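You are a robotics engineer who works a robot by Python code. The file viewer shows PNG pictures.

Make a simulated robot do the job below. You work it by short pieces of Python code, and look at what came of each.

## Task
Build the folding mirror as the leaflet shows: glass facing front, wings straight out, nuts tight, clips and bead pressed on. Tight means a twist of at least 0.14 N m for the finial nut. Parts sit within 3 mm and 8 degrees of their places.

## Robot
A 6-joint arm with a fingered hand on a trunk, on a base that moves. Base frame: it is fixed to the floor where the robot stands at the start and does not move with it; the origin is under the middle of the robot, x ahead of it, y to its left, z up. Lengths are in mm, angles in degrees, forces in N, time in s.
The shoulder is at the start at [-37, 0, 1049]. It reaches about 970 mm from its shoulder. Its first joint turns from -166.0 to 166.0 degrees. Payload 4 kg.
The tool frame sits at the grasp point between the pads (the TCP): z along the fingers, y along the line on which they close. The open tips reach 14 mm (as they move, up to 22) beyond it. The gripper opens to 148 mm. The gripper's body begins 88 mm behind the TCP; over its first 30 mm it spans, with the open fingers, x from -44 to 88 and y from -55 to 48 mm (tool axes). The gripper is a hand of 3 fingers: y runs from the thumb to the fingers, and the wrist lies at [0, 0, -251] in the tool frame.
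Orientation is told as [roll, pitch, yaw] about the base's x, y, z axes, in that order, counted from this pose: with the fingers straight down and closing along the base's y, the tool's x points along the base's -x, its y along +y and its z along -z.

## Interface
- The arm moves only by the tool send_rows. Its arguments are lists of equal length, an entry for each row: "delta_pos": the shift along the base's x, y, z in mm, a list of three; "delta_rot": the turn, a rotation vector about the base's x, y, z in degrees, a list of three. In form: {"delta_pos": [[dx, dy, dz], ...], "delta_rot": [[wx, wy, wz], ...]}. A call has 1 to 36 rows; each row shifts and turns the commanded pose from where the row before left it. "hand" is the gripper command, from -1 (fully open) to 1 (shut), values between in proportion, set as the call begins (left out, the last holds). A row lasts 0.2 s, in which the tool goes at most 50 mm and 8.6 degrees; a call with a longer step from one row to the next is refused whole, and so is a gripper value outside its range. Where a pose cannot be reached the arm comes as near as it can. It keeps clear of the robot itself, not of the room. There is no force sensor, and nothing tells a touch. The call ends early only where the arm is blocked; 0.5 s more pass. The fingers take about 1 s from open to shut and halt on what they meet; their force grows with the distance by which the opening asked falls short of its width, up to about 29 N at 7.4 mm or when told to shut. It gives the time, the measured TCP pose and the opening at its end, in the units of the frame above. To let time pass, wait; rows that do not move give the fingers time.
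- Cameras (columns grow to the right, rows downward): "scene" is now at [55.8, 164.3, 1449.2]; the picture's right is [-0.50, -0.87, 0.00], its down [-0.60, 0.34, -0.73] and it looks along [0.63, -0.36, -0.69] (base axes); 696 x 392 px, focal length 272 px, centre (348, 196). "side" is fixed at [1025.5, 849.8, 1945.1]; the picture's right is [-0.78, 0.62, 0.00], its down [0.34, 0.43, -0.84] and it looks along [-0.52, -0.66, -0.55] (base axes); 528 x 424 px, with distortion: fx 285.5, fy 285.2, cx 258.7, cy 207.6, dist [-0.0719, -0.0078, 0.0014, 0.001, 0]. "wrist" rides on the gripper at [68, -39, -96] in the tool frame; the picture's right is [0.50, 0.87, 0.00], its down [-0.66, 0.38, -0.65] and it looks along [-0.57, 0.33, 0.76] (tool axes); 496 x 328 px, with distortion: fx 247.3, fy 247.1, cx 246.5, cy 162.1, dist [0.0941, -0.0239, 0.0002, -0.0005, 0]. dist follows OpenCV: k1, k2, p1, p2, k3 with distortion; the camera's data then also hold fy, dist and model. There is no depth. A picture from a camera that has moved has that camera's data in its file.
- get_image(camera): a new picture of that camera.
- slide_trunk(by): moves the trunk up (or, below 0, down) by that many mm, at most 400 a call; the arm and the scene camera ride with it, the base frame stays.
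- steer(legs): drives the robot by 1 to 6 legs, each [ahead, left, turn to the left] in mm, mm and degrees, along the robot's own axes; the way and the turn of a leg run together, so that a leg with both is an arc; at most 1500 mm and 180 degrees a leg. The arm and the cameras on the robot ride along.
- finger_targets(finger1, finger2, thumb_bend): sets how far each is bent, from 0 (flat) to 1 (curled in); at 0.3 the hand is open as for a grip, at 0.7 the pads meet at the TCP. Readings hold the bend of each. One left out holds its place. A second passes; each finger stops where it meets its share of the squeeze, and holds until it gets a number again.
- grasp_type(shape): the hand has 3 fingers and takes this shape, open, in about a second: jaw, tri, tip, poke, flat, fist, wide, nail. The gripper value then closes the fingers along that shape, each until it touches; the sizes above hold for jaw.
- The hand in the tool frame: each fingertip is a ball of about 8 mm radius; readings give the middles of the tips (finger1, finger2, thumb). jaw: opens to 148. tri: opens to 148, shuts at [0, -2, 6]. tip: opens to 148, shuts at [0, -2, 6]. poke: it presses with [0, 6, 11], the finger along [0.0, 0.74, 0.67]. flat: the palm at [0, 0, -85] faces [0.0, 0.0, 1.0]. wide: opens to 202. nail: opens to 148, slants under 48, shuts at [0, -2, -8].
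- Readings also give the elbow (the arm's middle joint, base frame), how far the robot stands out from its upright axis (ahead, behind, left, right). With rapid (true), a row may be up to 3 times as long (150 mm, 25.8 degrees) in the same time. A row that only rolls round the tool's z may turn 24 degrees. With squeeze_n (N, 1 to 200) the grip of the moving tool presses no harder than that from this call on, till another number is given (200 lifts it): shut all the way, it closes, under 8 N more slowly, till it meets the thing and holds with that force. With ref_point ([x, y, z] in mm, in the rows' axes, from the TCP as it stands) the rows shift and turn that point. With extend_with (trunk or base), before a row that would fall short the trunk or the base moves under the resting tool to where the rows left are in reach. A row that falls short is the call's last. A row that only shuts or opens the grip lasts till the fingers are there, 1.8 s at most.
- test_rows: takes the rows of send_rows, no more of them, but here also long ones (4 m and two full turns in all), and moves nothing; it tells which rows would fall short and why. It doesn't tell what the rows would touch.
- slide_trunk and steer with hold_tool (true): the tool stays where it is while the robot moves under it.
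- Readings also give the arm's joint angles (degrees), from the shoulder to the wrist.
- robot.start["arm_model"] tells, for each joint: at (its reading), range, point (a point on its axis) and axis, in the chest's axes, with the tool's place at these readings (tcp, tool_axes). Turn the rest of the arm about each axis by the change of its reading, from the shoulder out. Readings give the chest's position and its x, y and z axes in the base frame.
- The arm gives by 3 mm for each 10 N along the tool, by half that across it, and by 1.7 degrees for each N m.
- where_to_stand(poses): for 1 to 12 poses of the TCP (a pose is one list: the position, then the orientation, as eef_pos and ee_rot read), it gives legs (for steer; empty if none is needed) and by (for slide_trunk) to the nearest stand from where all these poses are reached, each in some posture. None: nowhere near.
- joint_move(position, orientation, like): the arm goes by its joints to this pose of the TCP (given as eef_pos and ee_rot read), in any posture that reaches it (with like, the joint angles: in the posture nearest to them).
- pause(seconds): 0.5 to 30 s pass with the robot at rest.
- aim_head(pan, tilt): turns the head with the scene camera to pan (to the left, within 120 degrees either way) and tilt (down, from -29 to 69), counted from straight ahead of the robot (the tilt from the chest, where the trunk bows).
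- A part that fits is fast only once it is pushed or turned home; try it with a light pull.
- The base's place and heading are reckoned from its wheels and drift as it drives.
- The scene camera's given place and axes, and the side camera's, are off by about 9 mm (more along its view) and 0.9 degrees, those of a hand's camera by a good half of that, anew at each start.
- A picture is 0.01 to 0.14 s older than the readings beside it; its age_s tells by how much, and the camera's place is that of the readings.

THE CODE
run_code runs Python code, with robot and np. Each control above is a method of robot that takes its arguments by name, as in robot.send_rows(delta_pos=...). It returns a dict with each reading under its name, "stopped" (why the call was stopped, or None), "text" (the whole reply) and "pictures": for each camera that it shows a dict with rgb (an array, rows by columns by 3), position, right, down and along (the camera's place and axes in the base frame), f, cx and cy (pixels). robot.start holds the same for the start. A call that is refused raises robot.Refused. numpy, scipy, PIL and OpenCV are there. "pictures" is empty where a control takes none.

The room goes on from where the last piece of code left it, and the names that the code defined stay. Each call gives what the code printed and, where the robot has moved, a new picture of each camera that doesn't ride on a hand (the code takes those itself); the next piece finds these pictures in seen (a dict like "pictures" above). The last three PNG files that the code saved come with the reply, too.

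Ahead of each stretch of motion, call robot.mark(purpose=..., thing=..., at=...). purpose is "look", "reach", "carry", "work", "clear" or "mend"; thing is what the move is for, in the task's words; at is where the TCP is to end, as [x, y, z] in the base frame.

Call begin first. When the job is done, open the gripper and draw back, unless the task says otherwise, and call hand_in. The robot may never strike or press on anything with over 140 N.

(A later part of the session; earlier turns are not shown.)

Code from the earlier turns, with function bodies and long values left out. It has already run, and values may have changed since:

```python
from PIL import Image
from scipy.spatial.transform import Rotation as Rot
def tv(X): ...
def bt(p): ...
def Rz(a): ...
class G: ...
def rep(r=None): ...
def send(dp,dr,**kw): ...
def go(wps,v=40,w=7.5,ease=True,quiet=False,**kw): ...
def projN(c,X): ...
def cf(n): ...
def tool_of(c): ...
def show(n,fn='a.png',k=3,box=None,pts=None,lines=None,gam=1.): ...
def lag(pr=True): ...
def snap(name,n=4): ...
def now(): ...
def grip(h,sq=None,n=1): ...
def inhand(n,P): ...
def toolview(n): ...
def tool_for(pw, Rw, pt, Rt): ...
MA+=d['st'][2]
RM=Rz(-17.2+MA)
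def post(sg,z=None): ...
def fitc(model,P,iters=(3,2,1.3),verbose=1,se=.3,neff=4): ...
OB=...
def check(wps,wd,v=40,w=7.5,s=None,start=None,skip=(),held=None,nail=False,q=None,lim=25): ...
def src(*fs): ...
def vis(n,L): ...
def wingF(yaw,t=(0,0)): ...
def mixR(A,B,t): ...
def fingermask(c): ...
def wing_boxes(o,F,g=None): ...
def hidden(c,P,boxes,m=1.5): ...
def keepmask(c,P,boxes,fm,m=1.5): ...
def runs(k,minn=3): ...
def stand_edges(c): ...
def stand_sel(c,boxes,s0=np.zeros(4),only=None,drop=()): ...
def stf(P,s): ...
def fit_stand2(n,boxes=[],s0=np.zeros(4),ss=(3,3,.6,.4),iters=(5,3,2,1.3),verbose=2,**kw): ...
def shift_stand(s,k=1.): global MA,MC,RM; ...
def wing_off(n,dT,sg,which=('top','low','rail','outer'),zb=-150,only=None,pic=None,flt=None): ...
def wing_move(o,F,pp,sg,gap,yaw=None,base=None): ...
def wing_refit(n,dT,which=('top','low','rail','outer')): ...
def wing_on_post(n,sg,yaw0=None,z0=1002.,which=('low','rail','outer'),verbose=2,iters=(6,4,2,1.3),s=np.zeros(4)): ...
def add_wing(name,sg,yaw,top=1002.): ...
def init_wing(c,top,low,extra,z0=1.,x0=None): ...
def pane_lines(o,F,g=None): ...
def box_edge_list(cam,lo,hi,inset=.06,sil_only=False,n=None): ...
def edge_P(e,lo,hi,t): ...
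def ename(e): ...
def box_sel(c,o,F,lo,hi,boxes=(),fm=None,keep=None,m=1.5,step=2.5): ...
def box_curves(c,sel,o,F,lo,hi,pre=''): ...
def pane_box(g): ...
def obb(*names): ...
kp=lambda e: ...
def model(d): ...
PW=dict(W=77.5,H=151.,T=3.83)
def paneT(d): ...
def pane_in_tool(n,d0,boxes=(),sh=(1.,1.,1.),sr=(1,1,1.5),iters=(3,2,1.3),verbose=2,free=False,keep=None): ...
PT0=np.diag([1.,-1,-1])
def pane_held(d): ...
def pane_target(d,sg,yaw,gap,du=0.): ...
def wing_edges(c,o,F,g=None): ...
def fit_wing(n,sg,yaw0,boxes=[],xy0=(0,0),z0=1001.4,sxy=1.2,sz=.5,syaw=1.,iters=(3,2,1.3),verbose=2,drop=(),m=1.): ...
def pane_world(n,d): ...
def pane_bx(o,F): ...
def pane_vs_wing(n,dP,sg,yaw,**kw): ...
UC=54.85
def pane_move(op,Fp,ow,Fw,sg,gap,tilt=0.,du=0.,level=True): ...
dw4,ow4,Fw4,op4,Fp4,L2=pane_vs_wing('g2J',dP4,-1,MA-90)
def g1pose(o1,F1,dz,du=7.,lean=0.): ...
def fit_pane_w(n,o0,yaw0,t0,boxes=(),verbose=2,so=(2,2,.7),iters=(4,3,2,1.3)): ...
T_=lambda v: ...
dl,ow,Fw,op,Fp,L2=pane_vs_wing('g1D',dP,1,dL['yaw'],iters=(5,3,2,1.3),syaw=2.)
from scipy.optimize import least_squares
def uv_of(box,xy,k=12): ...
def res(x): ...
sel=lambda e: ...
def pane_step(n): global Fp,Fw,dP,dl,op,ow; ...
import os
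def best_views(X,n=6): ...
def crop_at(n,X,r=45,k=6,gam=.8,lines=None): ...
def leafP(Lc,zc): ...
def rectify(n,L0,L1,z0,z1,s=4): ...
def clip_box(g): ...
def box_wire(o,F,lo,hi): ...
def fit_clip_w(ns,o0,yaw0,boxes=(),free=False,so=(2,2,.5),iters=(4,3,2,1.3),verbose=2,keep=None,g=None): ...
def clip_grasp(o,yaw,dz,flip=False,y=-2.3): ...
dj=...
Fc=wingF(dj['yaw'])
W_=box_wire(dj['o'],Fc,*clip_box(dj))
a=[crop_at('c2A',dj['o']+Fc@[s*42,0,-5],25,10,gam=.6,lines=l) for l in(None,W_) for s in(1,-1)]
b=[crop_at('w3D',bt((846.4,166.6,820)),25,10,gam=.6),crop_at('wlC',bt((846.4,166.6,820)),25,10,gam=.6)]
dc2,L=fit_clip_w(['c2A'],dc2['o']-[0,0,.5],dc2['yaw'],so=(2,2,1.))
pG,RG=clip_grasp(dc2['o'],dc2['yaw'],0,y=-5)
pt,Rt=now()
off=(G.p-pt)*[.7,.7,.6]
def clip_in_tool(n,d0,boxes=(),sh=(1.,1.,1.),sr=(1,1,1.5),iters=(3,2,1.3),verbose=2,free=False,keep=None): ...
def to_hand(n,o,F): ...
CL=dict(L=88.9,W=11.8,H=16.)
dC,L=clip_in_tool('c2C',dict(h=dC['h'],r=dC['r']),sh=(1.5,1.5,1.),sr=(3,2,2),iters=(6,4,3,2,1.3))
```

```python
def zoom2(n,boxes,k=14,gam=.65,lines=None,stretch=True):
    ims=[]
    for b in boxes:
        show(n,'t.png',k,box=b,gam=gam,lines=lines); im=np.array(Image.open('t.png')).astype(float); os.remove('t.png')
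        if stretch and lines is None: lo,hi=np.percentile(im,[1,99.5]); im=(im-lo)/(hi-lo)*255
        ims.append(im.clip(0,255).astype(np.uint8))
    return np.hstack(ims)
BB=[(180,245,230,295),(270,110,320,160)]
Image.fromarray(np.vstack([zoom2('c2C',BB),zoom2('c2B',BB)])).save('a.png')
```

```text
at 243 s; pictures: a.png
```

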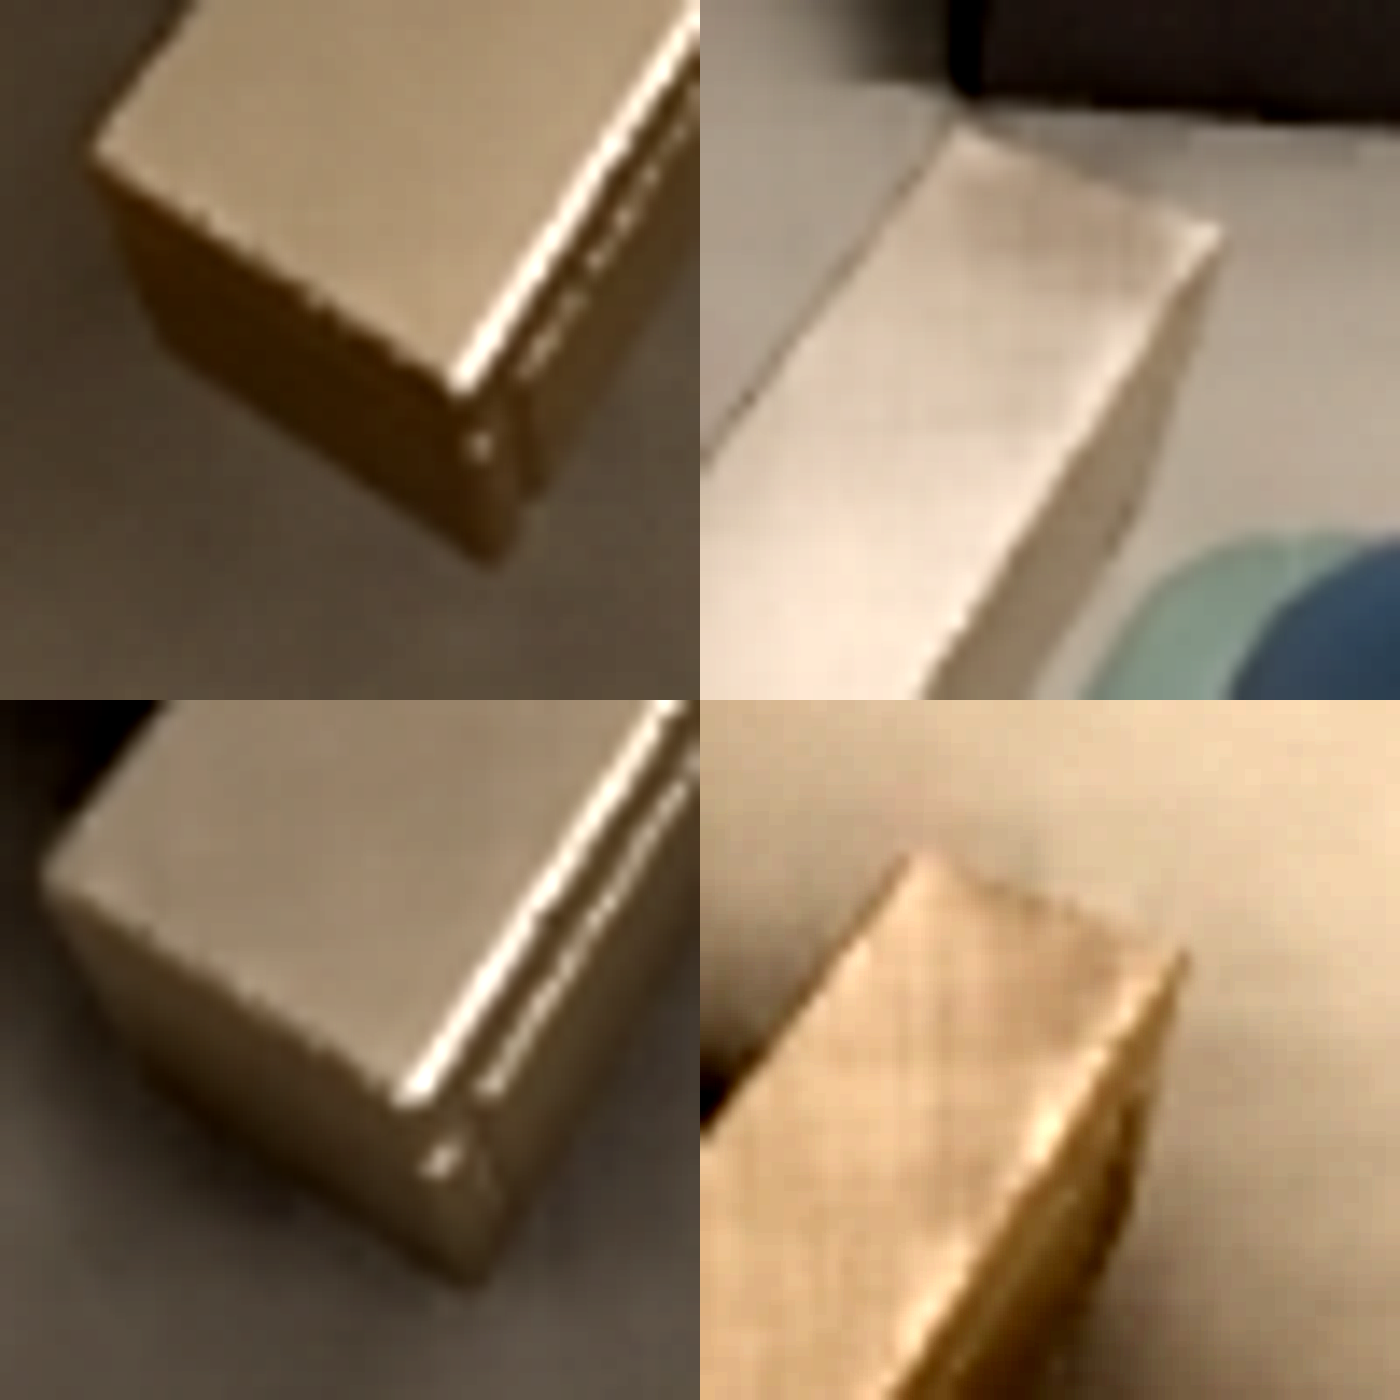

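```python
CN=[(1,-1,0),(1,1,0),(1,-1,1),(1,1,1),(-1,-1,0),(-1,1,0),(-1,1,1)]
def mk(P): return [uv_of(BB[0 if i<4 else 1],p,14) for i,p in enumerate(P)]
PC=mk([(85,155),(468,402),(160,352),(497,578),(255,122),(532,228),(432,525)]); PB=mk([(35,182),(418,418),(140,380),(480,598),(218,142),(492,250),(425,535)])
cT=toolview('c2C')
def corners(h,r,g): F=paneT(dict(r=r)); return np.array([h+F@[a*g[0]/2,b*g[1]/2,-e*g[2]] for a,b,e in CN])
def res(x):
    g=x[12:]; return np.r_[(projN(cT,corners(x[:3],x[3:6],g))-PC).ravel()/.4,(projN(cT,corners(x[6:9],x[9:12],g))-PB).ravel()/.4,(x[9:11]-[-.06,-.11])/.3,(x[8]+g[2]-15.3)/.7]
r_=least_squares(res,np.r_[0,-5,0,0,0,0,1,-4.7,0,0,0,0,89,11.8,16]); print(r_.x.round(2),'\n',(r_.fun*.4).round(2)); print(np.sqrt(np.diag(np.linalg.inv(r_.jac.T@r_.jac))).round(2))
dC=dict(h=r_.x[:3],r=r_.x[3:6]); CL=dict(L=r_.x[12],W=r_.x[13],H=r_.x[14])
d_,L=clip_in_tool('c2C',dC,sh=(.4,.4,.5),sr=(1,.5,.5),iters=(1.5,1.3))
```

```text
[ 0.92 -6.31 -1.9  -3.74  0.01  0.14  1.6  -5.07 -0.8  -0.34 -0.3   0.26 88.23 11.73 16.1 ] 
 [ 0.05  0.24 -0.09 -0.17  0.08  0.09 -0.05 -0.14  0.1  -0.09  0.18 -0.37 -0.28  0.49 -0.22  0.53  0.37  0.11 -0.39 -0.23  0.14 -0.51  0.11 -0.4  -0.06  0.41
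  0.04  0.04 -0.37 -0.25  0.  ]
[0.48 0.26 0.75 0.47 0.39 0.14 0.45 0.23 0.63 0.26 0.24 0.13 0.68 0.13 0.24]
cost 40.4 h [ 0.84 -6.19 -1.7 ]+-[0.05 0.07 0.17] | r [-3.29 -0.1   0.25]+-[0.28 0.16 0.07]
  x:-y+z:0.58/0.58(n10,S48); x:-y+z:0.23/0.23(n10,S67); x:+y-z:0.02/0.04(n6,S35); x:+y-z:-0.17/0.26(n15,S9); x:+y+z:-0.68/0.68(n14,S86); x:+y+z:-0.13/0.13(n15,S158); y:-z+x:-0.03/0.03(n4,S26); y:+z-x:0.04/0.10(n4,S29); y:+z+x:-0.00/0.12(n4,S73); z:-x+y:-0.03/0.07(n6,S33); z:+x-y:0.16/0.19(n5,S18); z:+x+y:-0.11/0.17(n4,S13)
at 243 s; pictures: none, as the robot has not moved
```

```python
dC=dict(h=np.array([.88,-6.25,-1.8]),r=np.array([-3.5,-.05,.2]))
def clip_held(d): F=paneT(d); return np.array([np.r_[d['h']+F@[x,0,-8],8] for x in np.linspace(-38,38,9)])
def clip_target(d,sg,yaw,gap,du=0.,flip=False):
    Fw=wingF(yaw); o=post(sg,0)+Fw@np.array([UC+du,0,1010.5+gap+CL['H']]); Fp=Fw if (sg<0)!=flip else Fw@Rz(180)
    return tool_for(o,Fp,d['h'],paneT(d))
pa,Ra=clip_target(dC,-1,dw4['yaw'],10); print(tv(pa))
OB.pop('clip2',None)
wps=[(G.p+T_((-12,0,50)),mixR(G.R,Ra,.1),30),(bt((625,-256,1030)),mixR(G.R,Ra,.7)),(pa+T_((35,-5,22)),Ra),(pa+T_((4,-2,12)),Ra,20),(pa,Ra,10)]
check(wps,14,held=clip_held(dC),lim=30)
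```

```text
[ 527.97 -244.01 1034.42]
   post-1:4.8 held@[528.0, -244.0, 1034.0]; wR:9.1 finger@[528.0, -244.0, 1034.0]; mirror:23.7 held@[528.0, -244.0, 1034.0]
   q end [ 63.  27.   0.  99.   9.  50. 114.]
at 243 s; pictures: none, as the robot has not moved
```

```python
wps[-1]=(pa+wingF(dw4['yaw'])@[1.5,0,0],Ra,10)
go(wps,34); lag(); snap('c2D')
def clip_bx(o,F): return [(o+F@[0,0,-CL['H']/2],F,np.array([CL['L']/2,CL['W']/2,CL['H']/2]))]
oc,Fc=pane_world('c2D',dC)
dwr,(ow,Fw),L2=fit_wing('c2D',-1,dw4['yaw'],clip_bx(oc,Fc)+pane_bx(op4,wingF(dw4['yaw'])),iters=(5,3,2,1.3))
show('c2D','a.png',3,lines=vis('c2D',L2+box_wire(oc,Fc,*clip_box(CL))))
```

```text
t 246.1 stop None | tcp [ 527.3  -246.92 1036.9 ] cmd [ 527.87 -245.5  1034.42] rot [-3.6, 0.2, 69.3] w 13.8 q [63.7, 27.3, 0.0, 98.9, 9.3, 50.2, 114.0]
true [ 526.99 -246.32 1036.03] lag [-0.88 -0.81  1.62] rot lag [-0.18 -0.09  0.08]
cost 19.6 xy [-0.11 -0.06]+-[0.19 0.1 ] | z 1001.37+-0.46 | yaw -93.25+-0.13
  Os:0.07/0.16(n5,S133); Oe:-0.81/0.81(n3,S95); R:-0.03/0.05(n16,S153); Oo:0.13/0.24(n5,S69); Lo:-0.02/0.20(n9,S170)
at 246 s; pictures: scene, side, a.png
```

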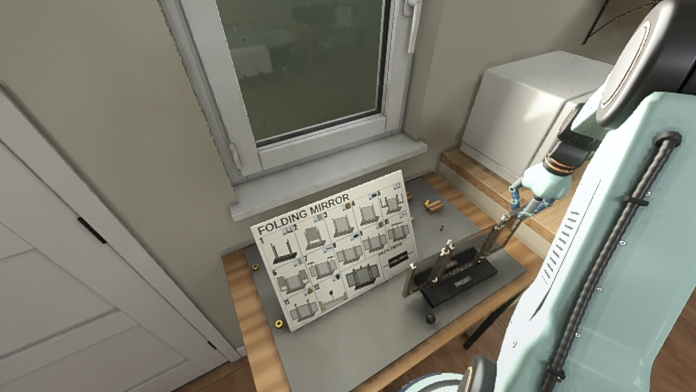

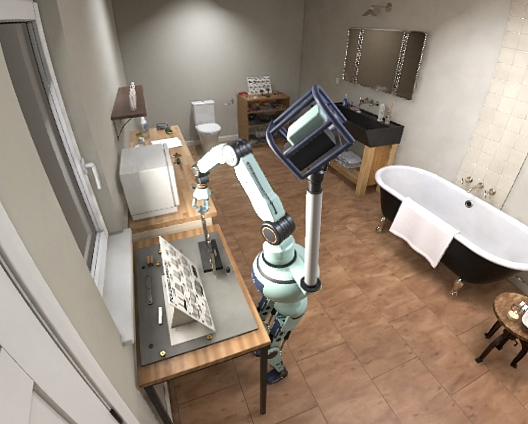

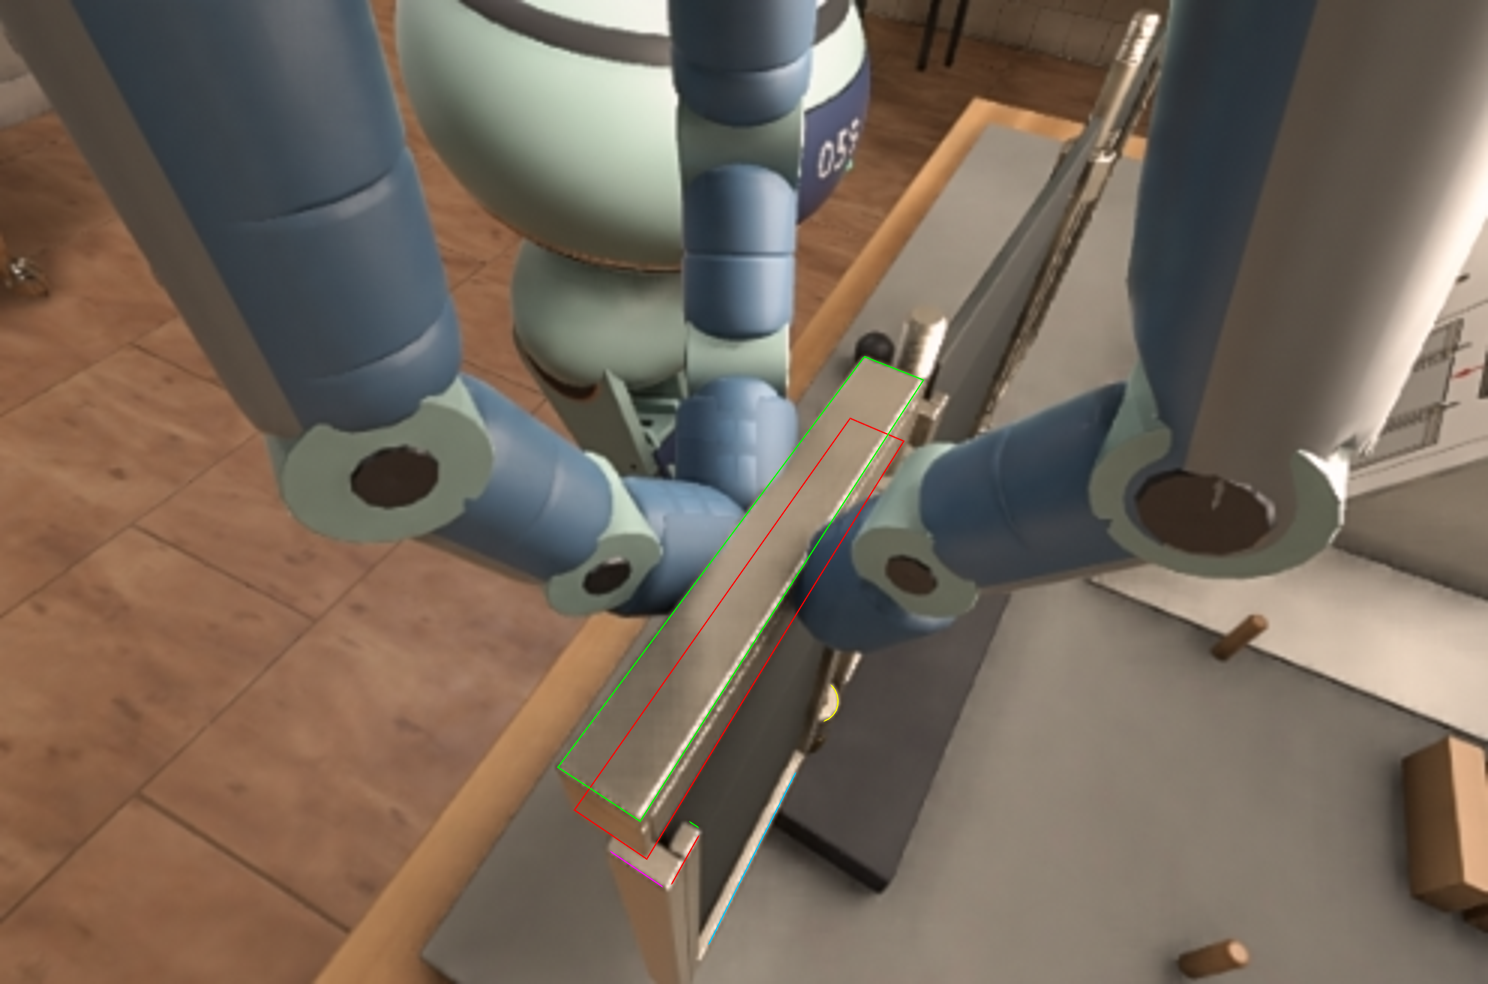

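```python
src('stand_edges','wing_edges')
def glass_in_wing(n,sg,yaw,o0):
    dw_,(ow_,Fw_),L2=fit_wing(n,sg,yaw,pane_bx(o0,wingF(yaw)),verbose=1)
    c=cf(n); lo,hi=pane_box(PW); lo=lo.copy(); lo[2]=-9
    o0=ow_+Fw_@[UC,0,9.6]; sel=box_sel(c,o0,Fw_,lo,hi,[],keep=lambda e: not(e[0]==0 and e[2]==0) and not(e[0]==1 and e[1]==0),step=1.5)
    def model(d): return box_curves(c,sel,ow_+Fw_@d['o'],Fw_@Rz(d['a']),lo,hi),np.zeros(1)
    d,cv=fitc(model,dict(o=(np.array([UC,0,9.6]),np.array([1,.8,.6])),a=(0.,.7)),iters=(3,2,1.3),verbose=2); return d,L2+[x[1] for x in cv]
gR,L=glass_in_wing('g2K',-1,dw4['yaw'],op4); show('g2K','a.png',4,box=(150,0,350,280),lines=vis('g2K',L))
gL,L=glass_in_wing('g1I',1,dl['yaw'],op); show('g1I','b.png',4,box=(130,70,330,328),lines=vis('g1I',L))
```

```text
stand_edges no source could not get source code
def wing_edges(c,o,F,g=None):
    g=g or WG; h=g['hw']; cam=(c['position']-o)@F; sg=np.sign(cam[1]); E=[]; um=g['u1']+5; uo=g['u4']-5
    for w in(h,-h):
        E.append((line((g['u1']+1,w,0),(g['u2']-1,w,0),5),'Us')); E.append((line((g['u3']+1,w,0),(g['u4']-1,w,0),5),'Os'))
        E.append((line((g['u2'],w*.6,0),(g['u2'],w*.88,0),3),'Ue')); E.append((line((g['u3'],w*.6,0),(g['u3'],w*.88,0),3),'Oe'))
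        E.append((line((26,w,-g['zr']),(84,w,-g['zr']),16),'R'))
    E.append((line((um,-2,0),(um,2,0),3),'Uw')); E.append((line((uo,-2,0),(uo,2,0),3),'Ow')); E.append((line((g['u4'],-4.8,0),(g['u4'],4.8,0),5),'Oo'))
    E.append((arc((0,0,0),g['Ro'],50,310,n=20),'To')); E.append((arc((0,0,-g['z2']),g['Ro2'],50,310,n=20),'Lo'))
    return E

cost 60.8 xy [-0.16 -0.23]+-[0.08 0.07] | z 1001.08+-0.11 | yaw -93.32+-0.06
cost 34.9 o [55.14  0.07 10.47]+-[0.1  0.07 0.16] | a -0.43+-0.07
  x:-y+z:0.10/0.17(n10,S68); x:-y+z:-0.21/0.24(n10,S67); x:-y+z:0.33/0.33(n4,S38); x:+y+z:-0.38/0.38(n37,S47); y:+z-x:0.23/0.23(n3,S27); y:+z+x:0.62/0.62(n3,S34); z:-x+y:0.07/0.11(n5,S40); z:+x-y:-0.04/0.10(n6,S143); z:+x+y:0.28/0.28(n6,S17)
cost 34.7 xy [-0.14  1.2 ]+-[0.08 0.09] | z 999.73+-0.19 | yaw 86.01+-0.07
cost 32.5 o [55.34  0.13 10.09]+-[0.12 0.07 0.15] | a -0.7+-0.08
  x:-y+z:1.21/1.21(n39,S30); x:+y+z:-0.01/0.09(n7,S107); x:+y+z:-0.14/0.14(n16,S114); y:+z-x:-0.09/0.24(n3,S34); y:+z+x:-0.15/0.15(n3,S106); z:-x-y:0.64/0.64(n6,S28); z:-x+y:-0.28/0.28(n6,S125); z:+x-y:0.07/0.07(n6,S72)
at 246 s; pictures: a.png, b.png
```

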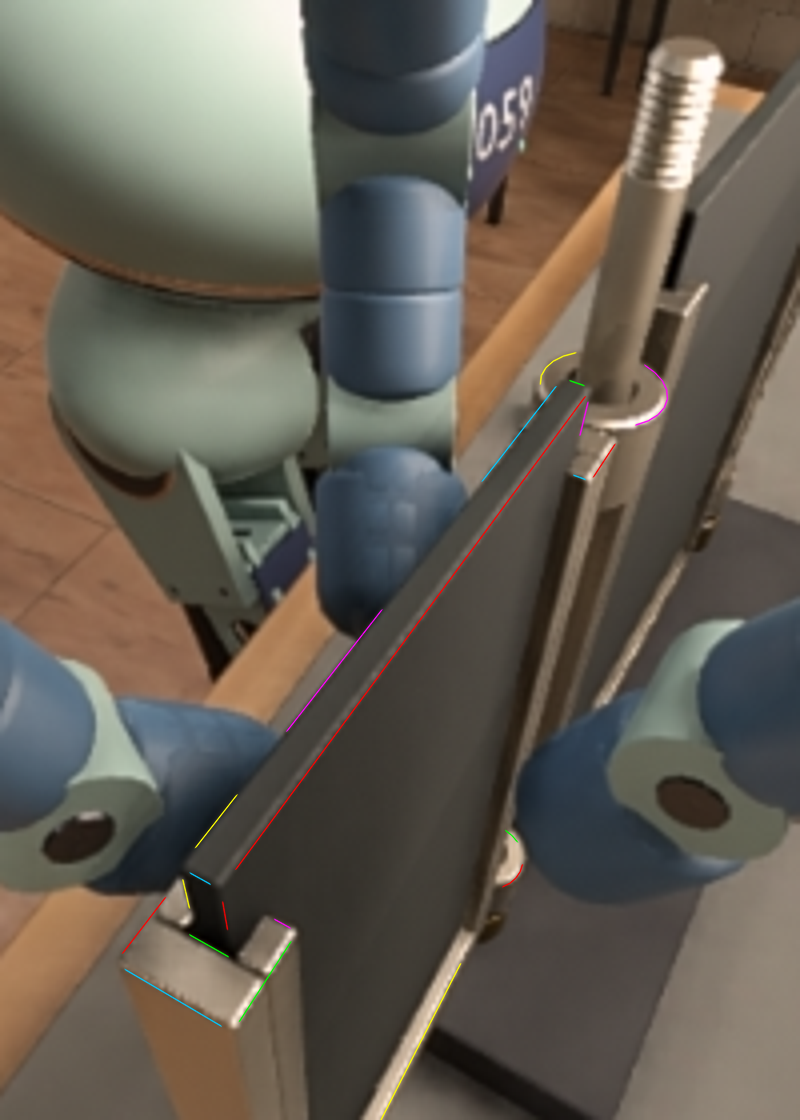

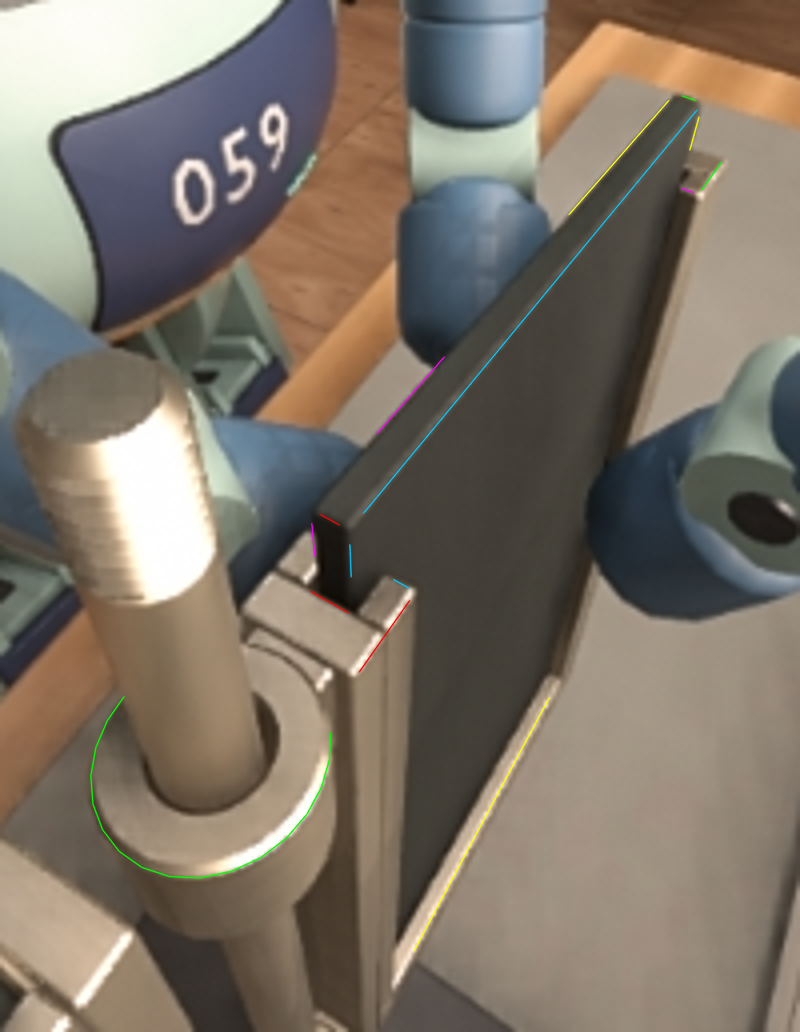

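```python
def clip_vs_wing(n,dC,sg,dw0,refit=True,**kw):
    oc,Fc=pane_world(n,dC); Fw0=wingF(dw0['yaw']); o0=post(sg,0)+RM@np.r_[dw0['xy'],0]+Fw0@[UC,0,1011]
    dw_,(ow,Fw),L2=fit_wing(n,sg,dw0['yaw'],clip_bx(oc,Fc)+pane_bx(o0,Fw0),xy0=dw0['xy'],**kw)
    s=1 if Fc[:,0]@Fw[:,0]>0 else -1
    cor=np.array([(oc+Fc@[a*s*CL['L']/2,0,z]-ow)@Fw for z in(-CL['H'],0) for a in(-1,1)]); print('clip inner/outer bottom, top (u,w,z):\n',cor.round(2),'centre u',cor[:2,0].mean().round(2))
    return dw_,ow,Fw,oc,Fc,L2
def clip_move(oc,Fc,ow,Fw,z,u=UC+.2,w=0.,level=True):
    Fd=(Fw if Fc[:,0]@Fw[:,0]>0 else Fw@Rz(180)) if level else Fc; Q=Fd@Fc.T; b=oc+Fc@[0,0,-CL['H']]; bd=ow+Fw@[u,w,z]
    return bd+Q@(G.p-b),Q@G.R
dwr,ow,Fw,oc,Fc,L2=clip_vs_wing('c2D',dC,-1,dict(yaw=-93.32,xy=np.array([-.16,-.23])),syaw=.3,sxy=.8)
p,R=clip_move(oc,Fc,ow,Fw,12.5); print(tv(p)-tv(G.p),Rot.from_matrix(R@G.R.T).as_rotvec(degrees=True))
go([(p+[0,0,3],R,4),(p,R,3)],4,2,ease=False); lag(); snap('c2E')
dC2,L1=clip_in_tool('c2E',dC,sh=(.3,.3,.3),sr=(.5,.3,.3),iters=(1.5,1.3),verbose=1)
dwr,ow,Fw,oc,Fc,L2=clip_vs_wing('c2E',dC,-1,dwr,syaw=.3,sxy=.8)
show('c2E','a.png',5,box=(160,80,340,328),lines=vis('c2E',L2))
```

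```text
cost 19.7 xy [-0.11 -0.06]+-[0.17 0.1 ] | z 1001.38+-0.46 | yaw -93.25+-0.12
  Os:0.07/0.16(n5,S134); Oe:-0.83/0.83(n3,S95); R:-0.02/0.06(n16,S153); Oo:0.17/0.24(n5,S68); Lo:-0.02/0.21(n9,S169)
clip inner/outer bottom, top (u,w,z):
 [[ 13.07  -0.87  20.61]
 [101.3   -1.56  20.88]
 [ 13.02  -0.9   36.71]
 [101.25  -1.58  36.97]] centre u 57.18
[ 1.34  1.98 -8.23] [0.19 0.03 0.44]
t 246.9 stop None | tcp [ 528.31 -244.09 1026.7 ] cmd [ 529.2  -243.52 1026.19] rot [-3.5, 0.2, 69.8] w 13.8 q [63.3, 27.8, 0.0, 99.7, 9.4, 48.8, 113.6]
true [ 528.11 -243.71 1026.42] lag [-1.1  -0.19  0.24] rot lag [-0.32 -0.07  0.15]
cost 52.7 h [ 0.99 -6.29 -2.02]+-[0.05 0.06 0.15] | r [-3.47  0.04  0.21]+-[0.25 0.16 0.07]
cost 5.3 xy [-0.61 -0.48]+-[0.16 0.09] | z 1001.47+-0.44 | yaw -93.1+-0.11
  Os:0.05/0.06(n4,S137); R:-0.06/0.08(n16,S153); Oo:-0.13/0.27(n5,S44); Lo:0.04/0.09(n9,S155)
clip inner/outer bottom, top (u,w,z):
 [[ 9.93  0.17 10.92]
 [98.15  0.04 11.15]
 [ 9.89  0.17 27.02]
 [98.11  0.04 27.25]] centre u 54.04
at 247 s; pictures: scene, side, a.png
```

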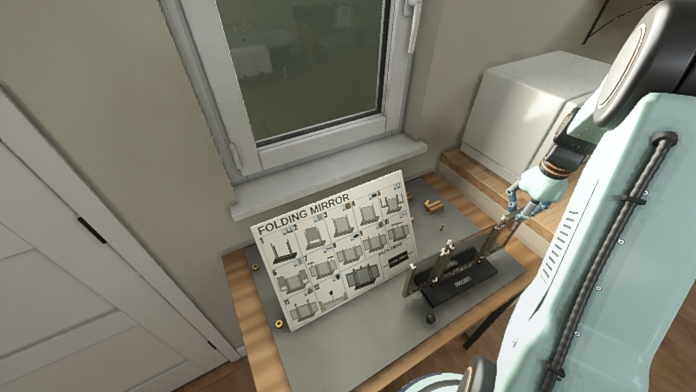

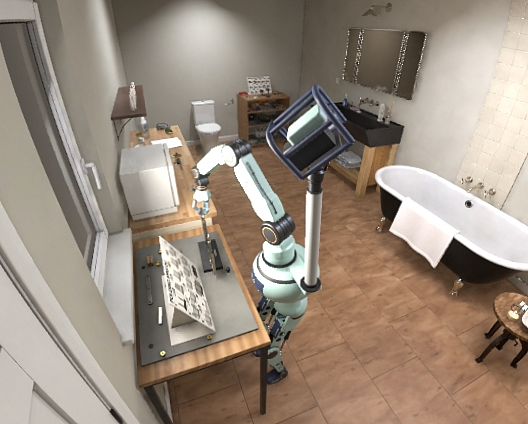

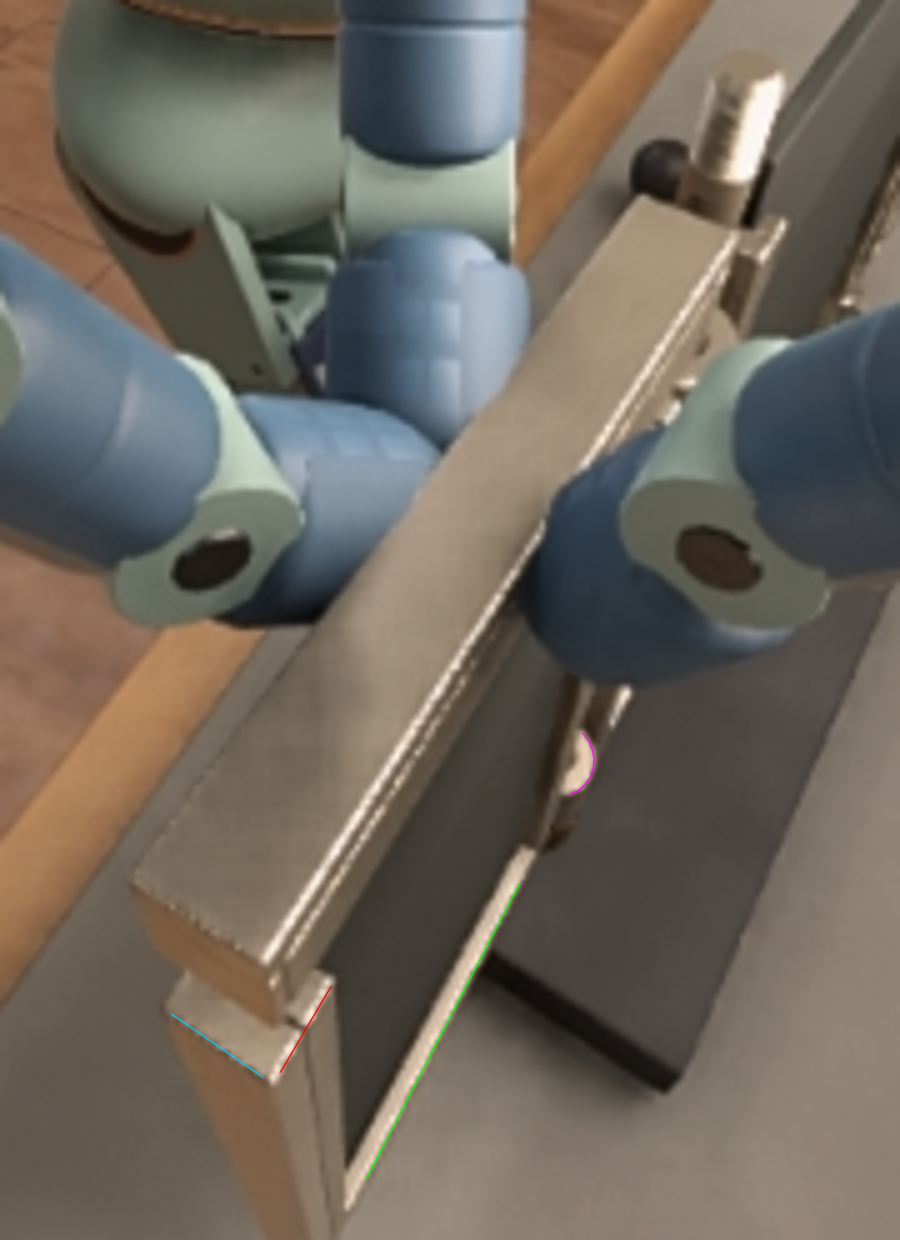

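```python
robot.mark(purpose='work',thing='clip',at=(G.p+[0,0,-12]).round(0).tolist())
send([Fw@[.9,0,0],[0,0,-1.5],[0,0,-2],[0,0,-2]],[[0,0,0]]*4); rep(); lag(); snap('c2F')
dC2,L1=clip_in_tool('c2F',dC,sh=(.5,.5,1),sr=(1,1,.5),iters=(2,1.5,1.3),verbose=1)
dwr,ow,Fw,oc,Fc,L2=clip_vs_wing('c2F',dC,-1,dwr,syaw=.3,sxy=.8)
show('c2F','a.png',5,box=(160,80,340,328),lines=vis('c2F',L2)); print(G.s['fingertips'])
```

```text
t 248.0 stop None | tcp [ 528.08 -244.37 1021.3 ] cmd [ 529.16 -244.42 1020.69] rot [-3.5, 0.2, 69.8] w 13.8 q [63.3, 28.3, 0.0, 100.0, 9.6, 48.1, 113.5]
true [ 528.09 -244.22 1021.53] lag [-1.06  0.2   0.84] rot lag [-0.3  -0.1   0.14]
cost 59.8 h [ 0.96 -6.3  -2.01]+-[0.05 0.07 0.19] | r [-3.32  0.04  0.3 ]+-[0.3  0.2  0.08]
cost 13.1 xy [-0.53 -0.74]+-[0.12 0.09] | z 1000.87+-0.34 | yaw -93.06+-0.16
  R:0.02/0.08(n16,S166); Oo:-0.10/0.21(n5,S46); To:0.12/0.27(n5,S114); Lo:-0.27/0.40(n9,S154)
clip inner/outer bottom, top (u,w,z):
 [[10.18  0.11  6.65]
 [98.41 -0.09  6.85]
 [10.15  0.11 22.75]
 [98.37 -0.1  22.94]] centre u 54.3
[[5.1, 4.5, 3.9], [-5.6, 4.5, 3.1], [0.2, -16.0, 5.3]]
at 248 s; pictures: scene, side, a.png
```

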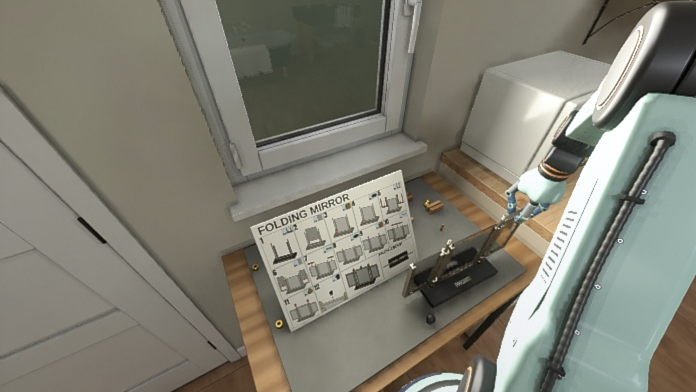

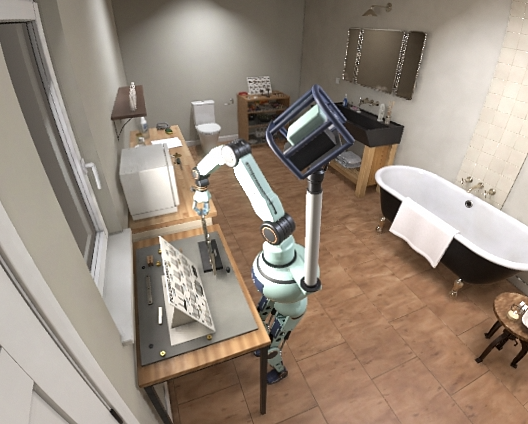

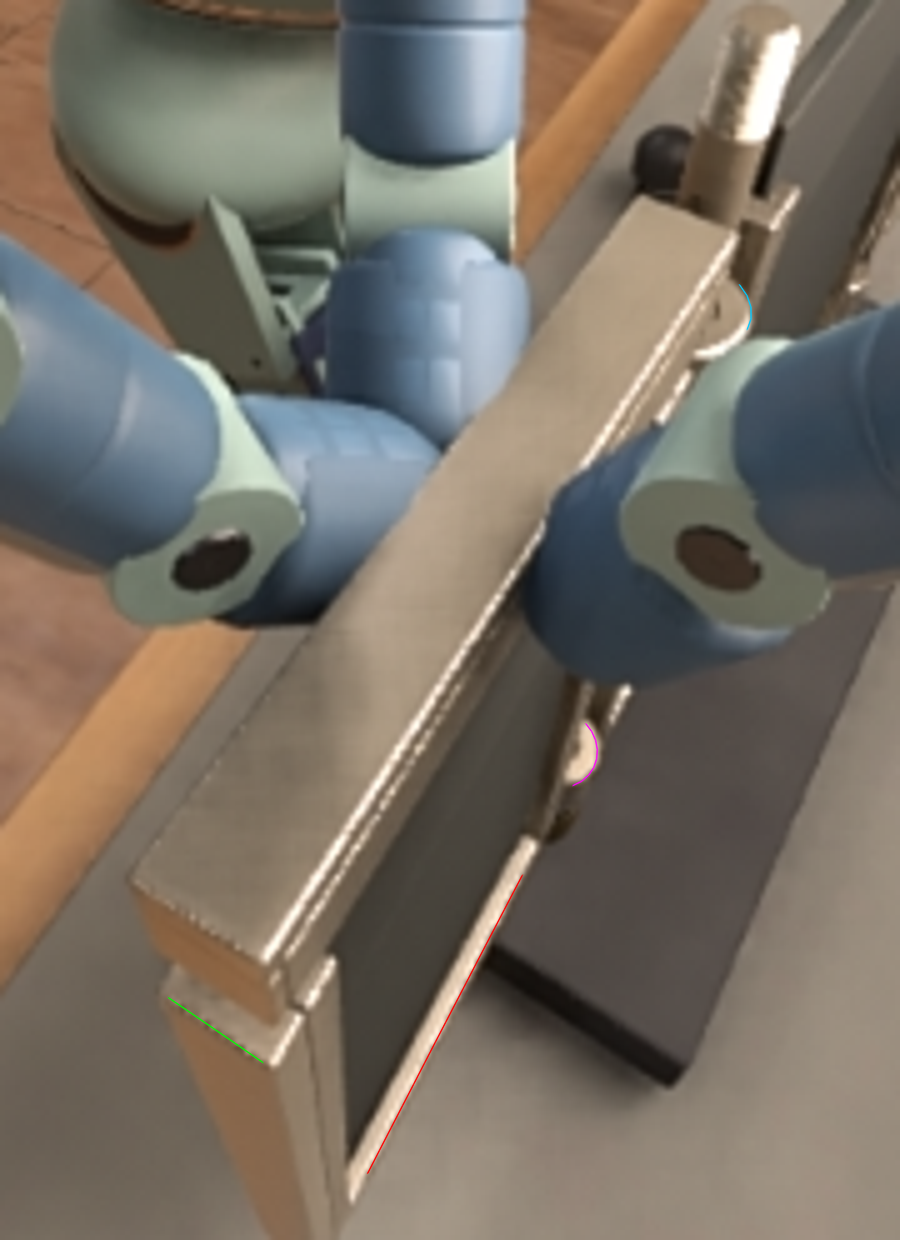

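```python
Q=Rz(-1.35); p=ow+Q@(G.p+Fw@[.5,0,0]-ow); R=Q@G.R
go([(p+[0,0,-2.5],R,2),(p+[0,0,-9.5],R,2)],2,1,ease=False); lag(); snap('c2G')
dC2,L1=clip_in_tool('c2G',dC,sh=(.5,.5,1),sr=(1,1,.5),iters=(2,1.5,1.3),verbose=1)
dwr,ow,Fw,oc,Fc,L2=clip_vs_wing('c2G',dC2,-1,dict(yaw=MA-90,xy=dwr['xy']),syaw=.6,sxy=.8)
show('c2G','a.png',5,box=(160,60,340,328),lines=vis('c2G',L2)); print(G.s['fingertips'])
```

```text
t 249.3 stop None | tcp [ 525.84 -244.23 1013.8 ] cmd [ 527.87 -244.72 1011.19] rot [-3.5, 0.1, 68.5] w 13.9 q [63.3, 29.0, 0.0, 100.3, 9.7, 47.1, 114.5]
true [ 526.59 -243.87 1013.52] lag [-1.27  0.85  2.33] rot lag [-0.25 -0.07  0.15]
cost 44.7 h [ 0.85 -6.43 -2.17]+-[0.05 0.07 0.19] | r [-3.72 -0.21  0.52]+-[0.28 0.19 0.08]
cost 16.6 xy [-0.95 -0.88]+-[0.11 0.09] | z 1000.58+-0.29 | yaw -93.81+-0.16
  R:0.01/0.05(n16,S153); Oo:0.09/0.18(n3,S12); To:0.07/0.26(n8,S160); Lo:0.05/0.38(n9,S163)
clip inner/outer bottom, top (u,w,z):
 [[ 9.84  0.49 -0.53]
 [98.05 -1.1  -0.67]
 [ 9.87  0.55 15.57]
 [98.08 -1.04 15.42]] centre u 53.94
[[5.1, 4.5, 3.9], [-5.6, 4.5, 3.1], [0.6, -17.4, 5.5]]
at 249 s; pictures: scene, side, a.png
```

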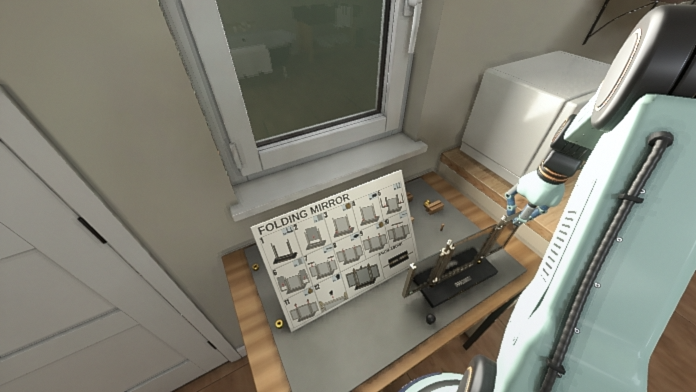

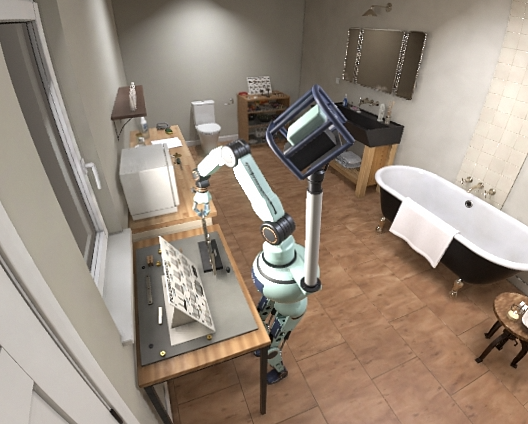

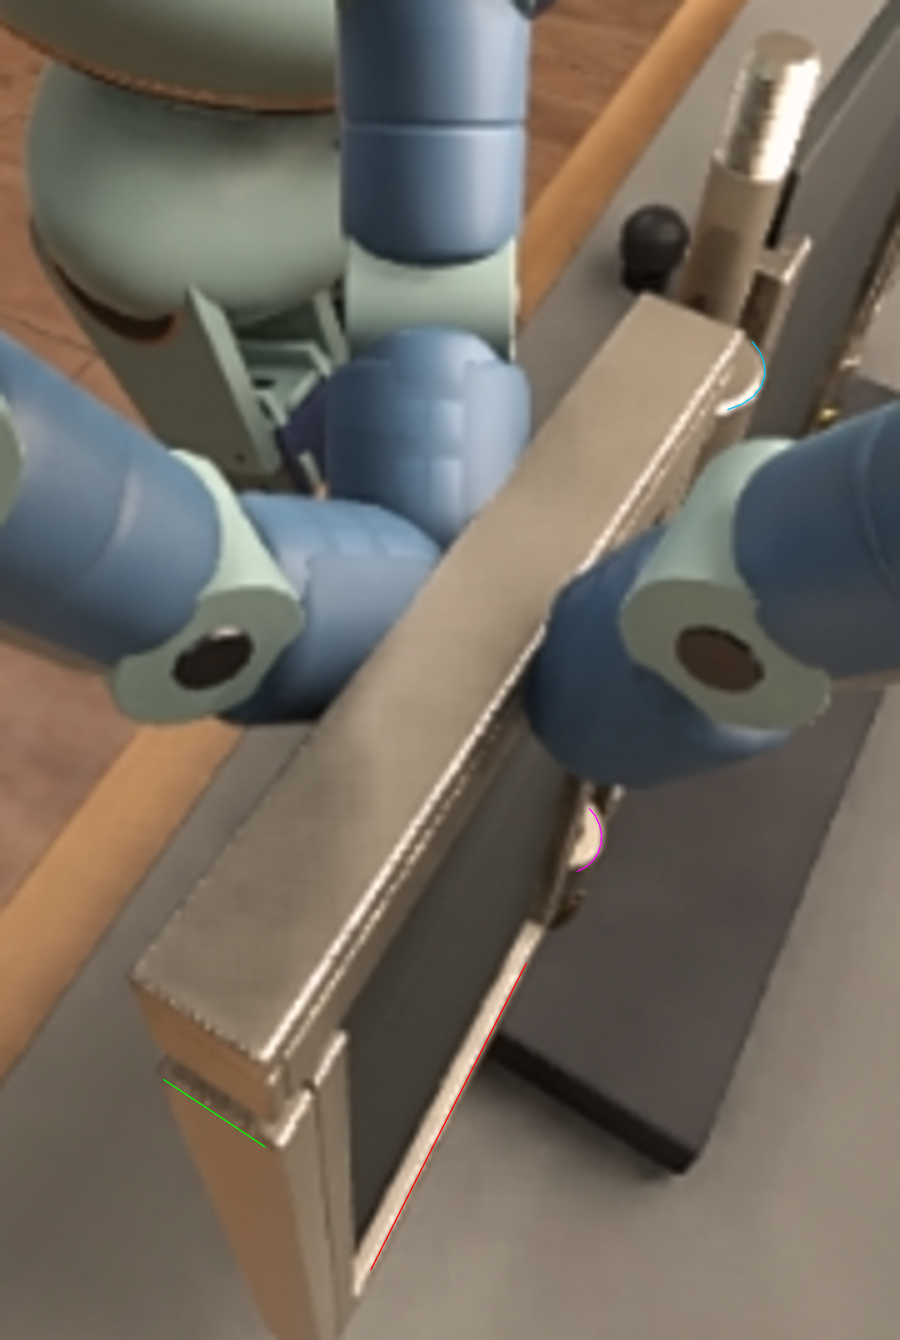

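```python
send([Fw@[.9,.2,0],[0,0,-2],[0,0,-2]],[[0,0,.4],[0,0,0],[0,0,0]]); rep(); lag(); snap('c2H')
dC2,L1=clip_in_tool('c2H',dC2,sh=(.5,.5,1),sr=(1,1,.5),iters=(3,2,1.5,1.3),verbose=1)
dwr,ow,Fw,oc,Fc,L2=clip_vs_wing('c2H',dC2,-1,dwr,syaw=.6,sxy=.8)
show('c2H','a.png',5,box=(160,60,340,328),lines=vis('c2H',L2)); print(G.s['fingertips'])
```

```text
t 250.3 stop None | tcp [ 527.06 -244.48 1012.8 ] cmd [ 528.01 -245.63 1007.19] rot [-3.5, 0.2, 68.7] w 14.2 q [63.3, 29.2, 0.0, 100.3, 9.8, 46.9, 114.4]
true [ 527.96 -243.56 1012.53] lag [-0.04  2.07  5.34] rot lag [-0.31 -0.1  -0.09]
cost 50.2 h [ 0.36 -6.5  -2.63]+-[0.05 0.07 0.19] | r [-3.9  -0.39  0.64]+-[0.26 0.19 0.07]
cost 16.8 xy [ 0.06 -0.46]+-[0.1 0.1] | z 1001.07+-0.39 | yaw -93.51+-0.16
  R:0.01/0.05(n16,S153); Oo:-0.01/0.49(n5,S19); To:-0.06/0.23(n4,S163); Lo:-0.01/0.23(n10,S136)
clip inner/outer bottom, top (u,w,z):
 [[ 9.32  0.74 -1.45]
 [97.52 -1.24 -1.79]
 [ 9.38  0.85 14.65]
 [97.59 -1.14 14.3 ]] centre u 53.42
[[3.8, 4.7, 2.5], [-5.6, 4.5, 3.1], [0.6, -17.4, 5.5]]
at 250 s; pictures: scene, side, a.png
```

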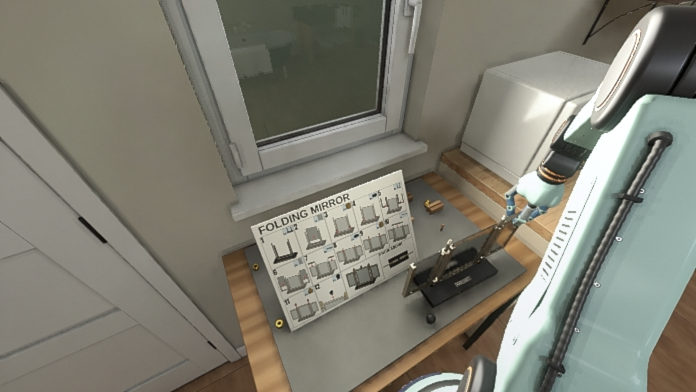

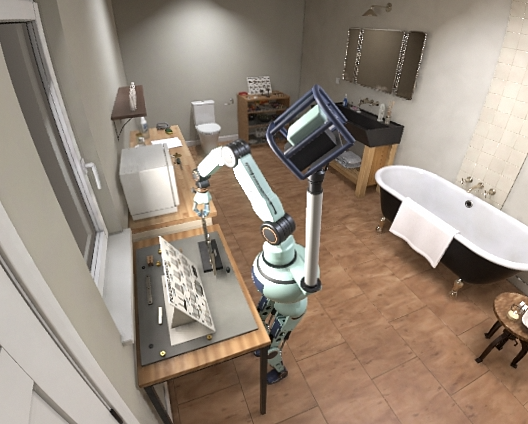

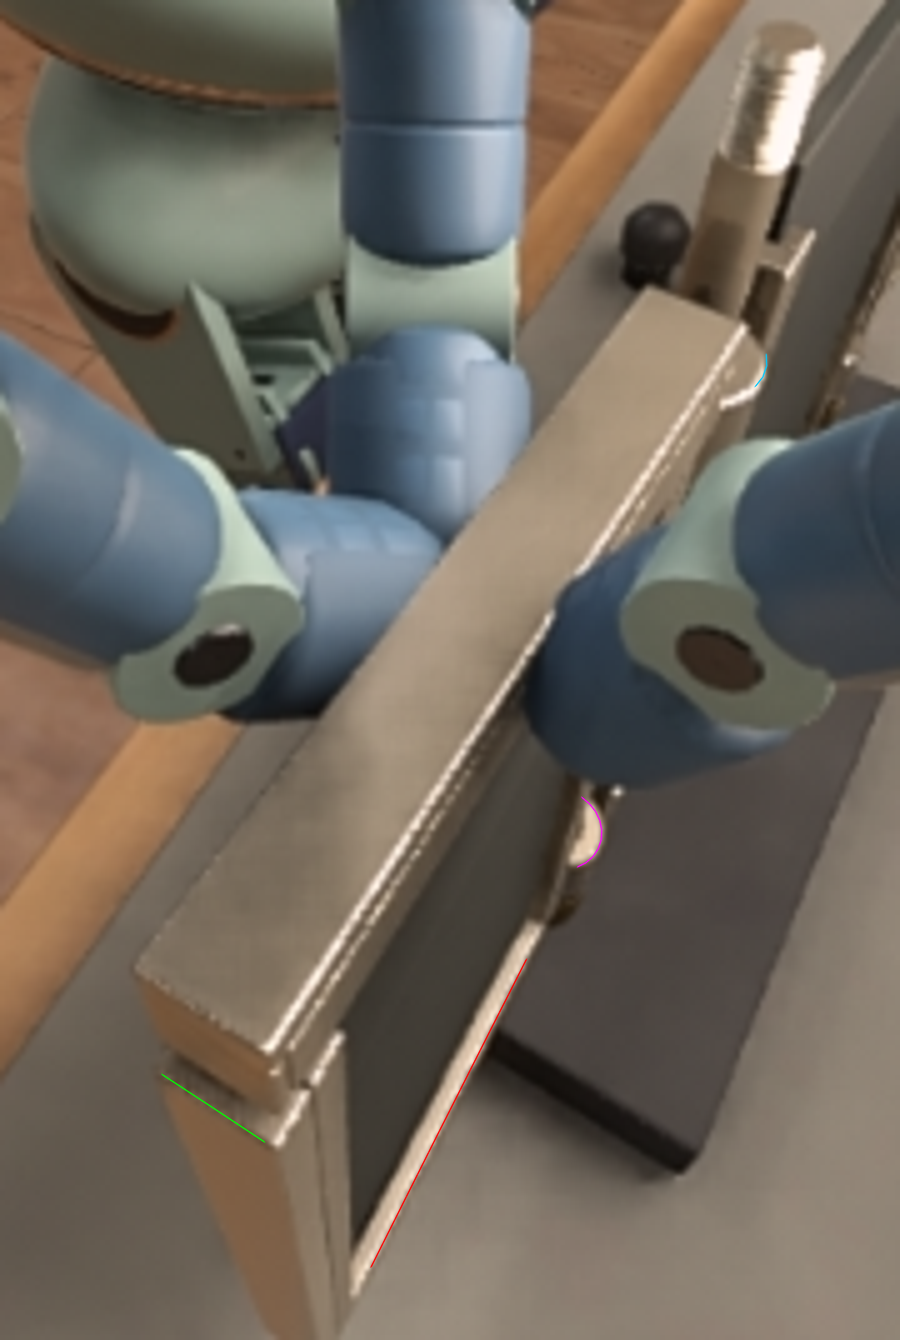

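```python
z_press=G.p[2]
send([[0,0,4],[0,0,3.5],[0,0,2.5]],[[0,0,0]]*3); rep(); lag(); snap('c2I')
dC2,L1=clip_in_tool('c2I',dC2,sh=(.5,.5,1),sr=(1,1,.5),iters=(3,2,1.5,1.3),verbose=1)
_=clip_vs_wing('c2I',dC2,-1,dwr,syaw=.6,sxy=.8,sz=3,iters=(5,3,2,1.3))
ims=[]
for n in['c2H','c2I']: show(n,'t.png',5,box=(170,60,330,328)); ims.append(np.array(Image.open('t.png')))
os.remove('t.png'); Image.fromarray(np.hstack(ims)).save('a.png')
```

```text
t 251.2 stop None | tcp [ 526.45 -243.83 1014.5 ] cmd [ 528.01 -245.63 1017.19] rot [-3.5, -0.2, 68.6] w 14.1 q [63.4, 28.9, 0.0, 100.0, 9.7, 47.8, 114.4]
true [ 526.65 -243.63 1015.52] lag [-1.35  1.99 -1.67] rot lag [ 0.06 -0.03 -0.06]
cost 40.3 h [ 0.19 -6.33 -1.96]+-[0.05 0.07 0.19] | r [-3.86  0.48  1.15]+-[0.26 0.18 0.07]
cost 16.1 xy [-0.65 -0.21]+-[0.1  0.09] | z 1001.44+-0.25 | yaw -94.32+-0.08
  Os:-0.13/0.13(n5,S156); R:0.19/0.19(n16,S167); Oo:0.05/0.26(n5,S33); To:0.02/0.09(n8,S180); Lo:0.02/0.07(n9,S161)
clip inner/outer bottom, top (u,w,z):
 [[ 9.72  0.53  0.1 ]
 [97.93 -0.98  0.53]
 [ 9.64  0.66 16.2 ]
 [97.85 -0.86 16.62]] centre u 53.82
at 251 s; pictures: scene, side, a.png
```

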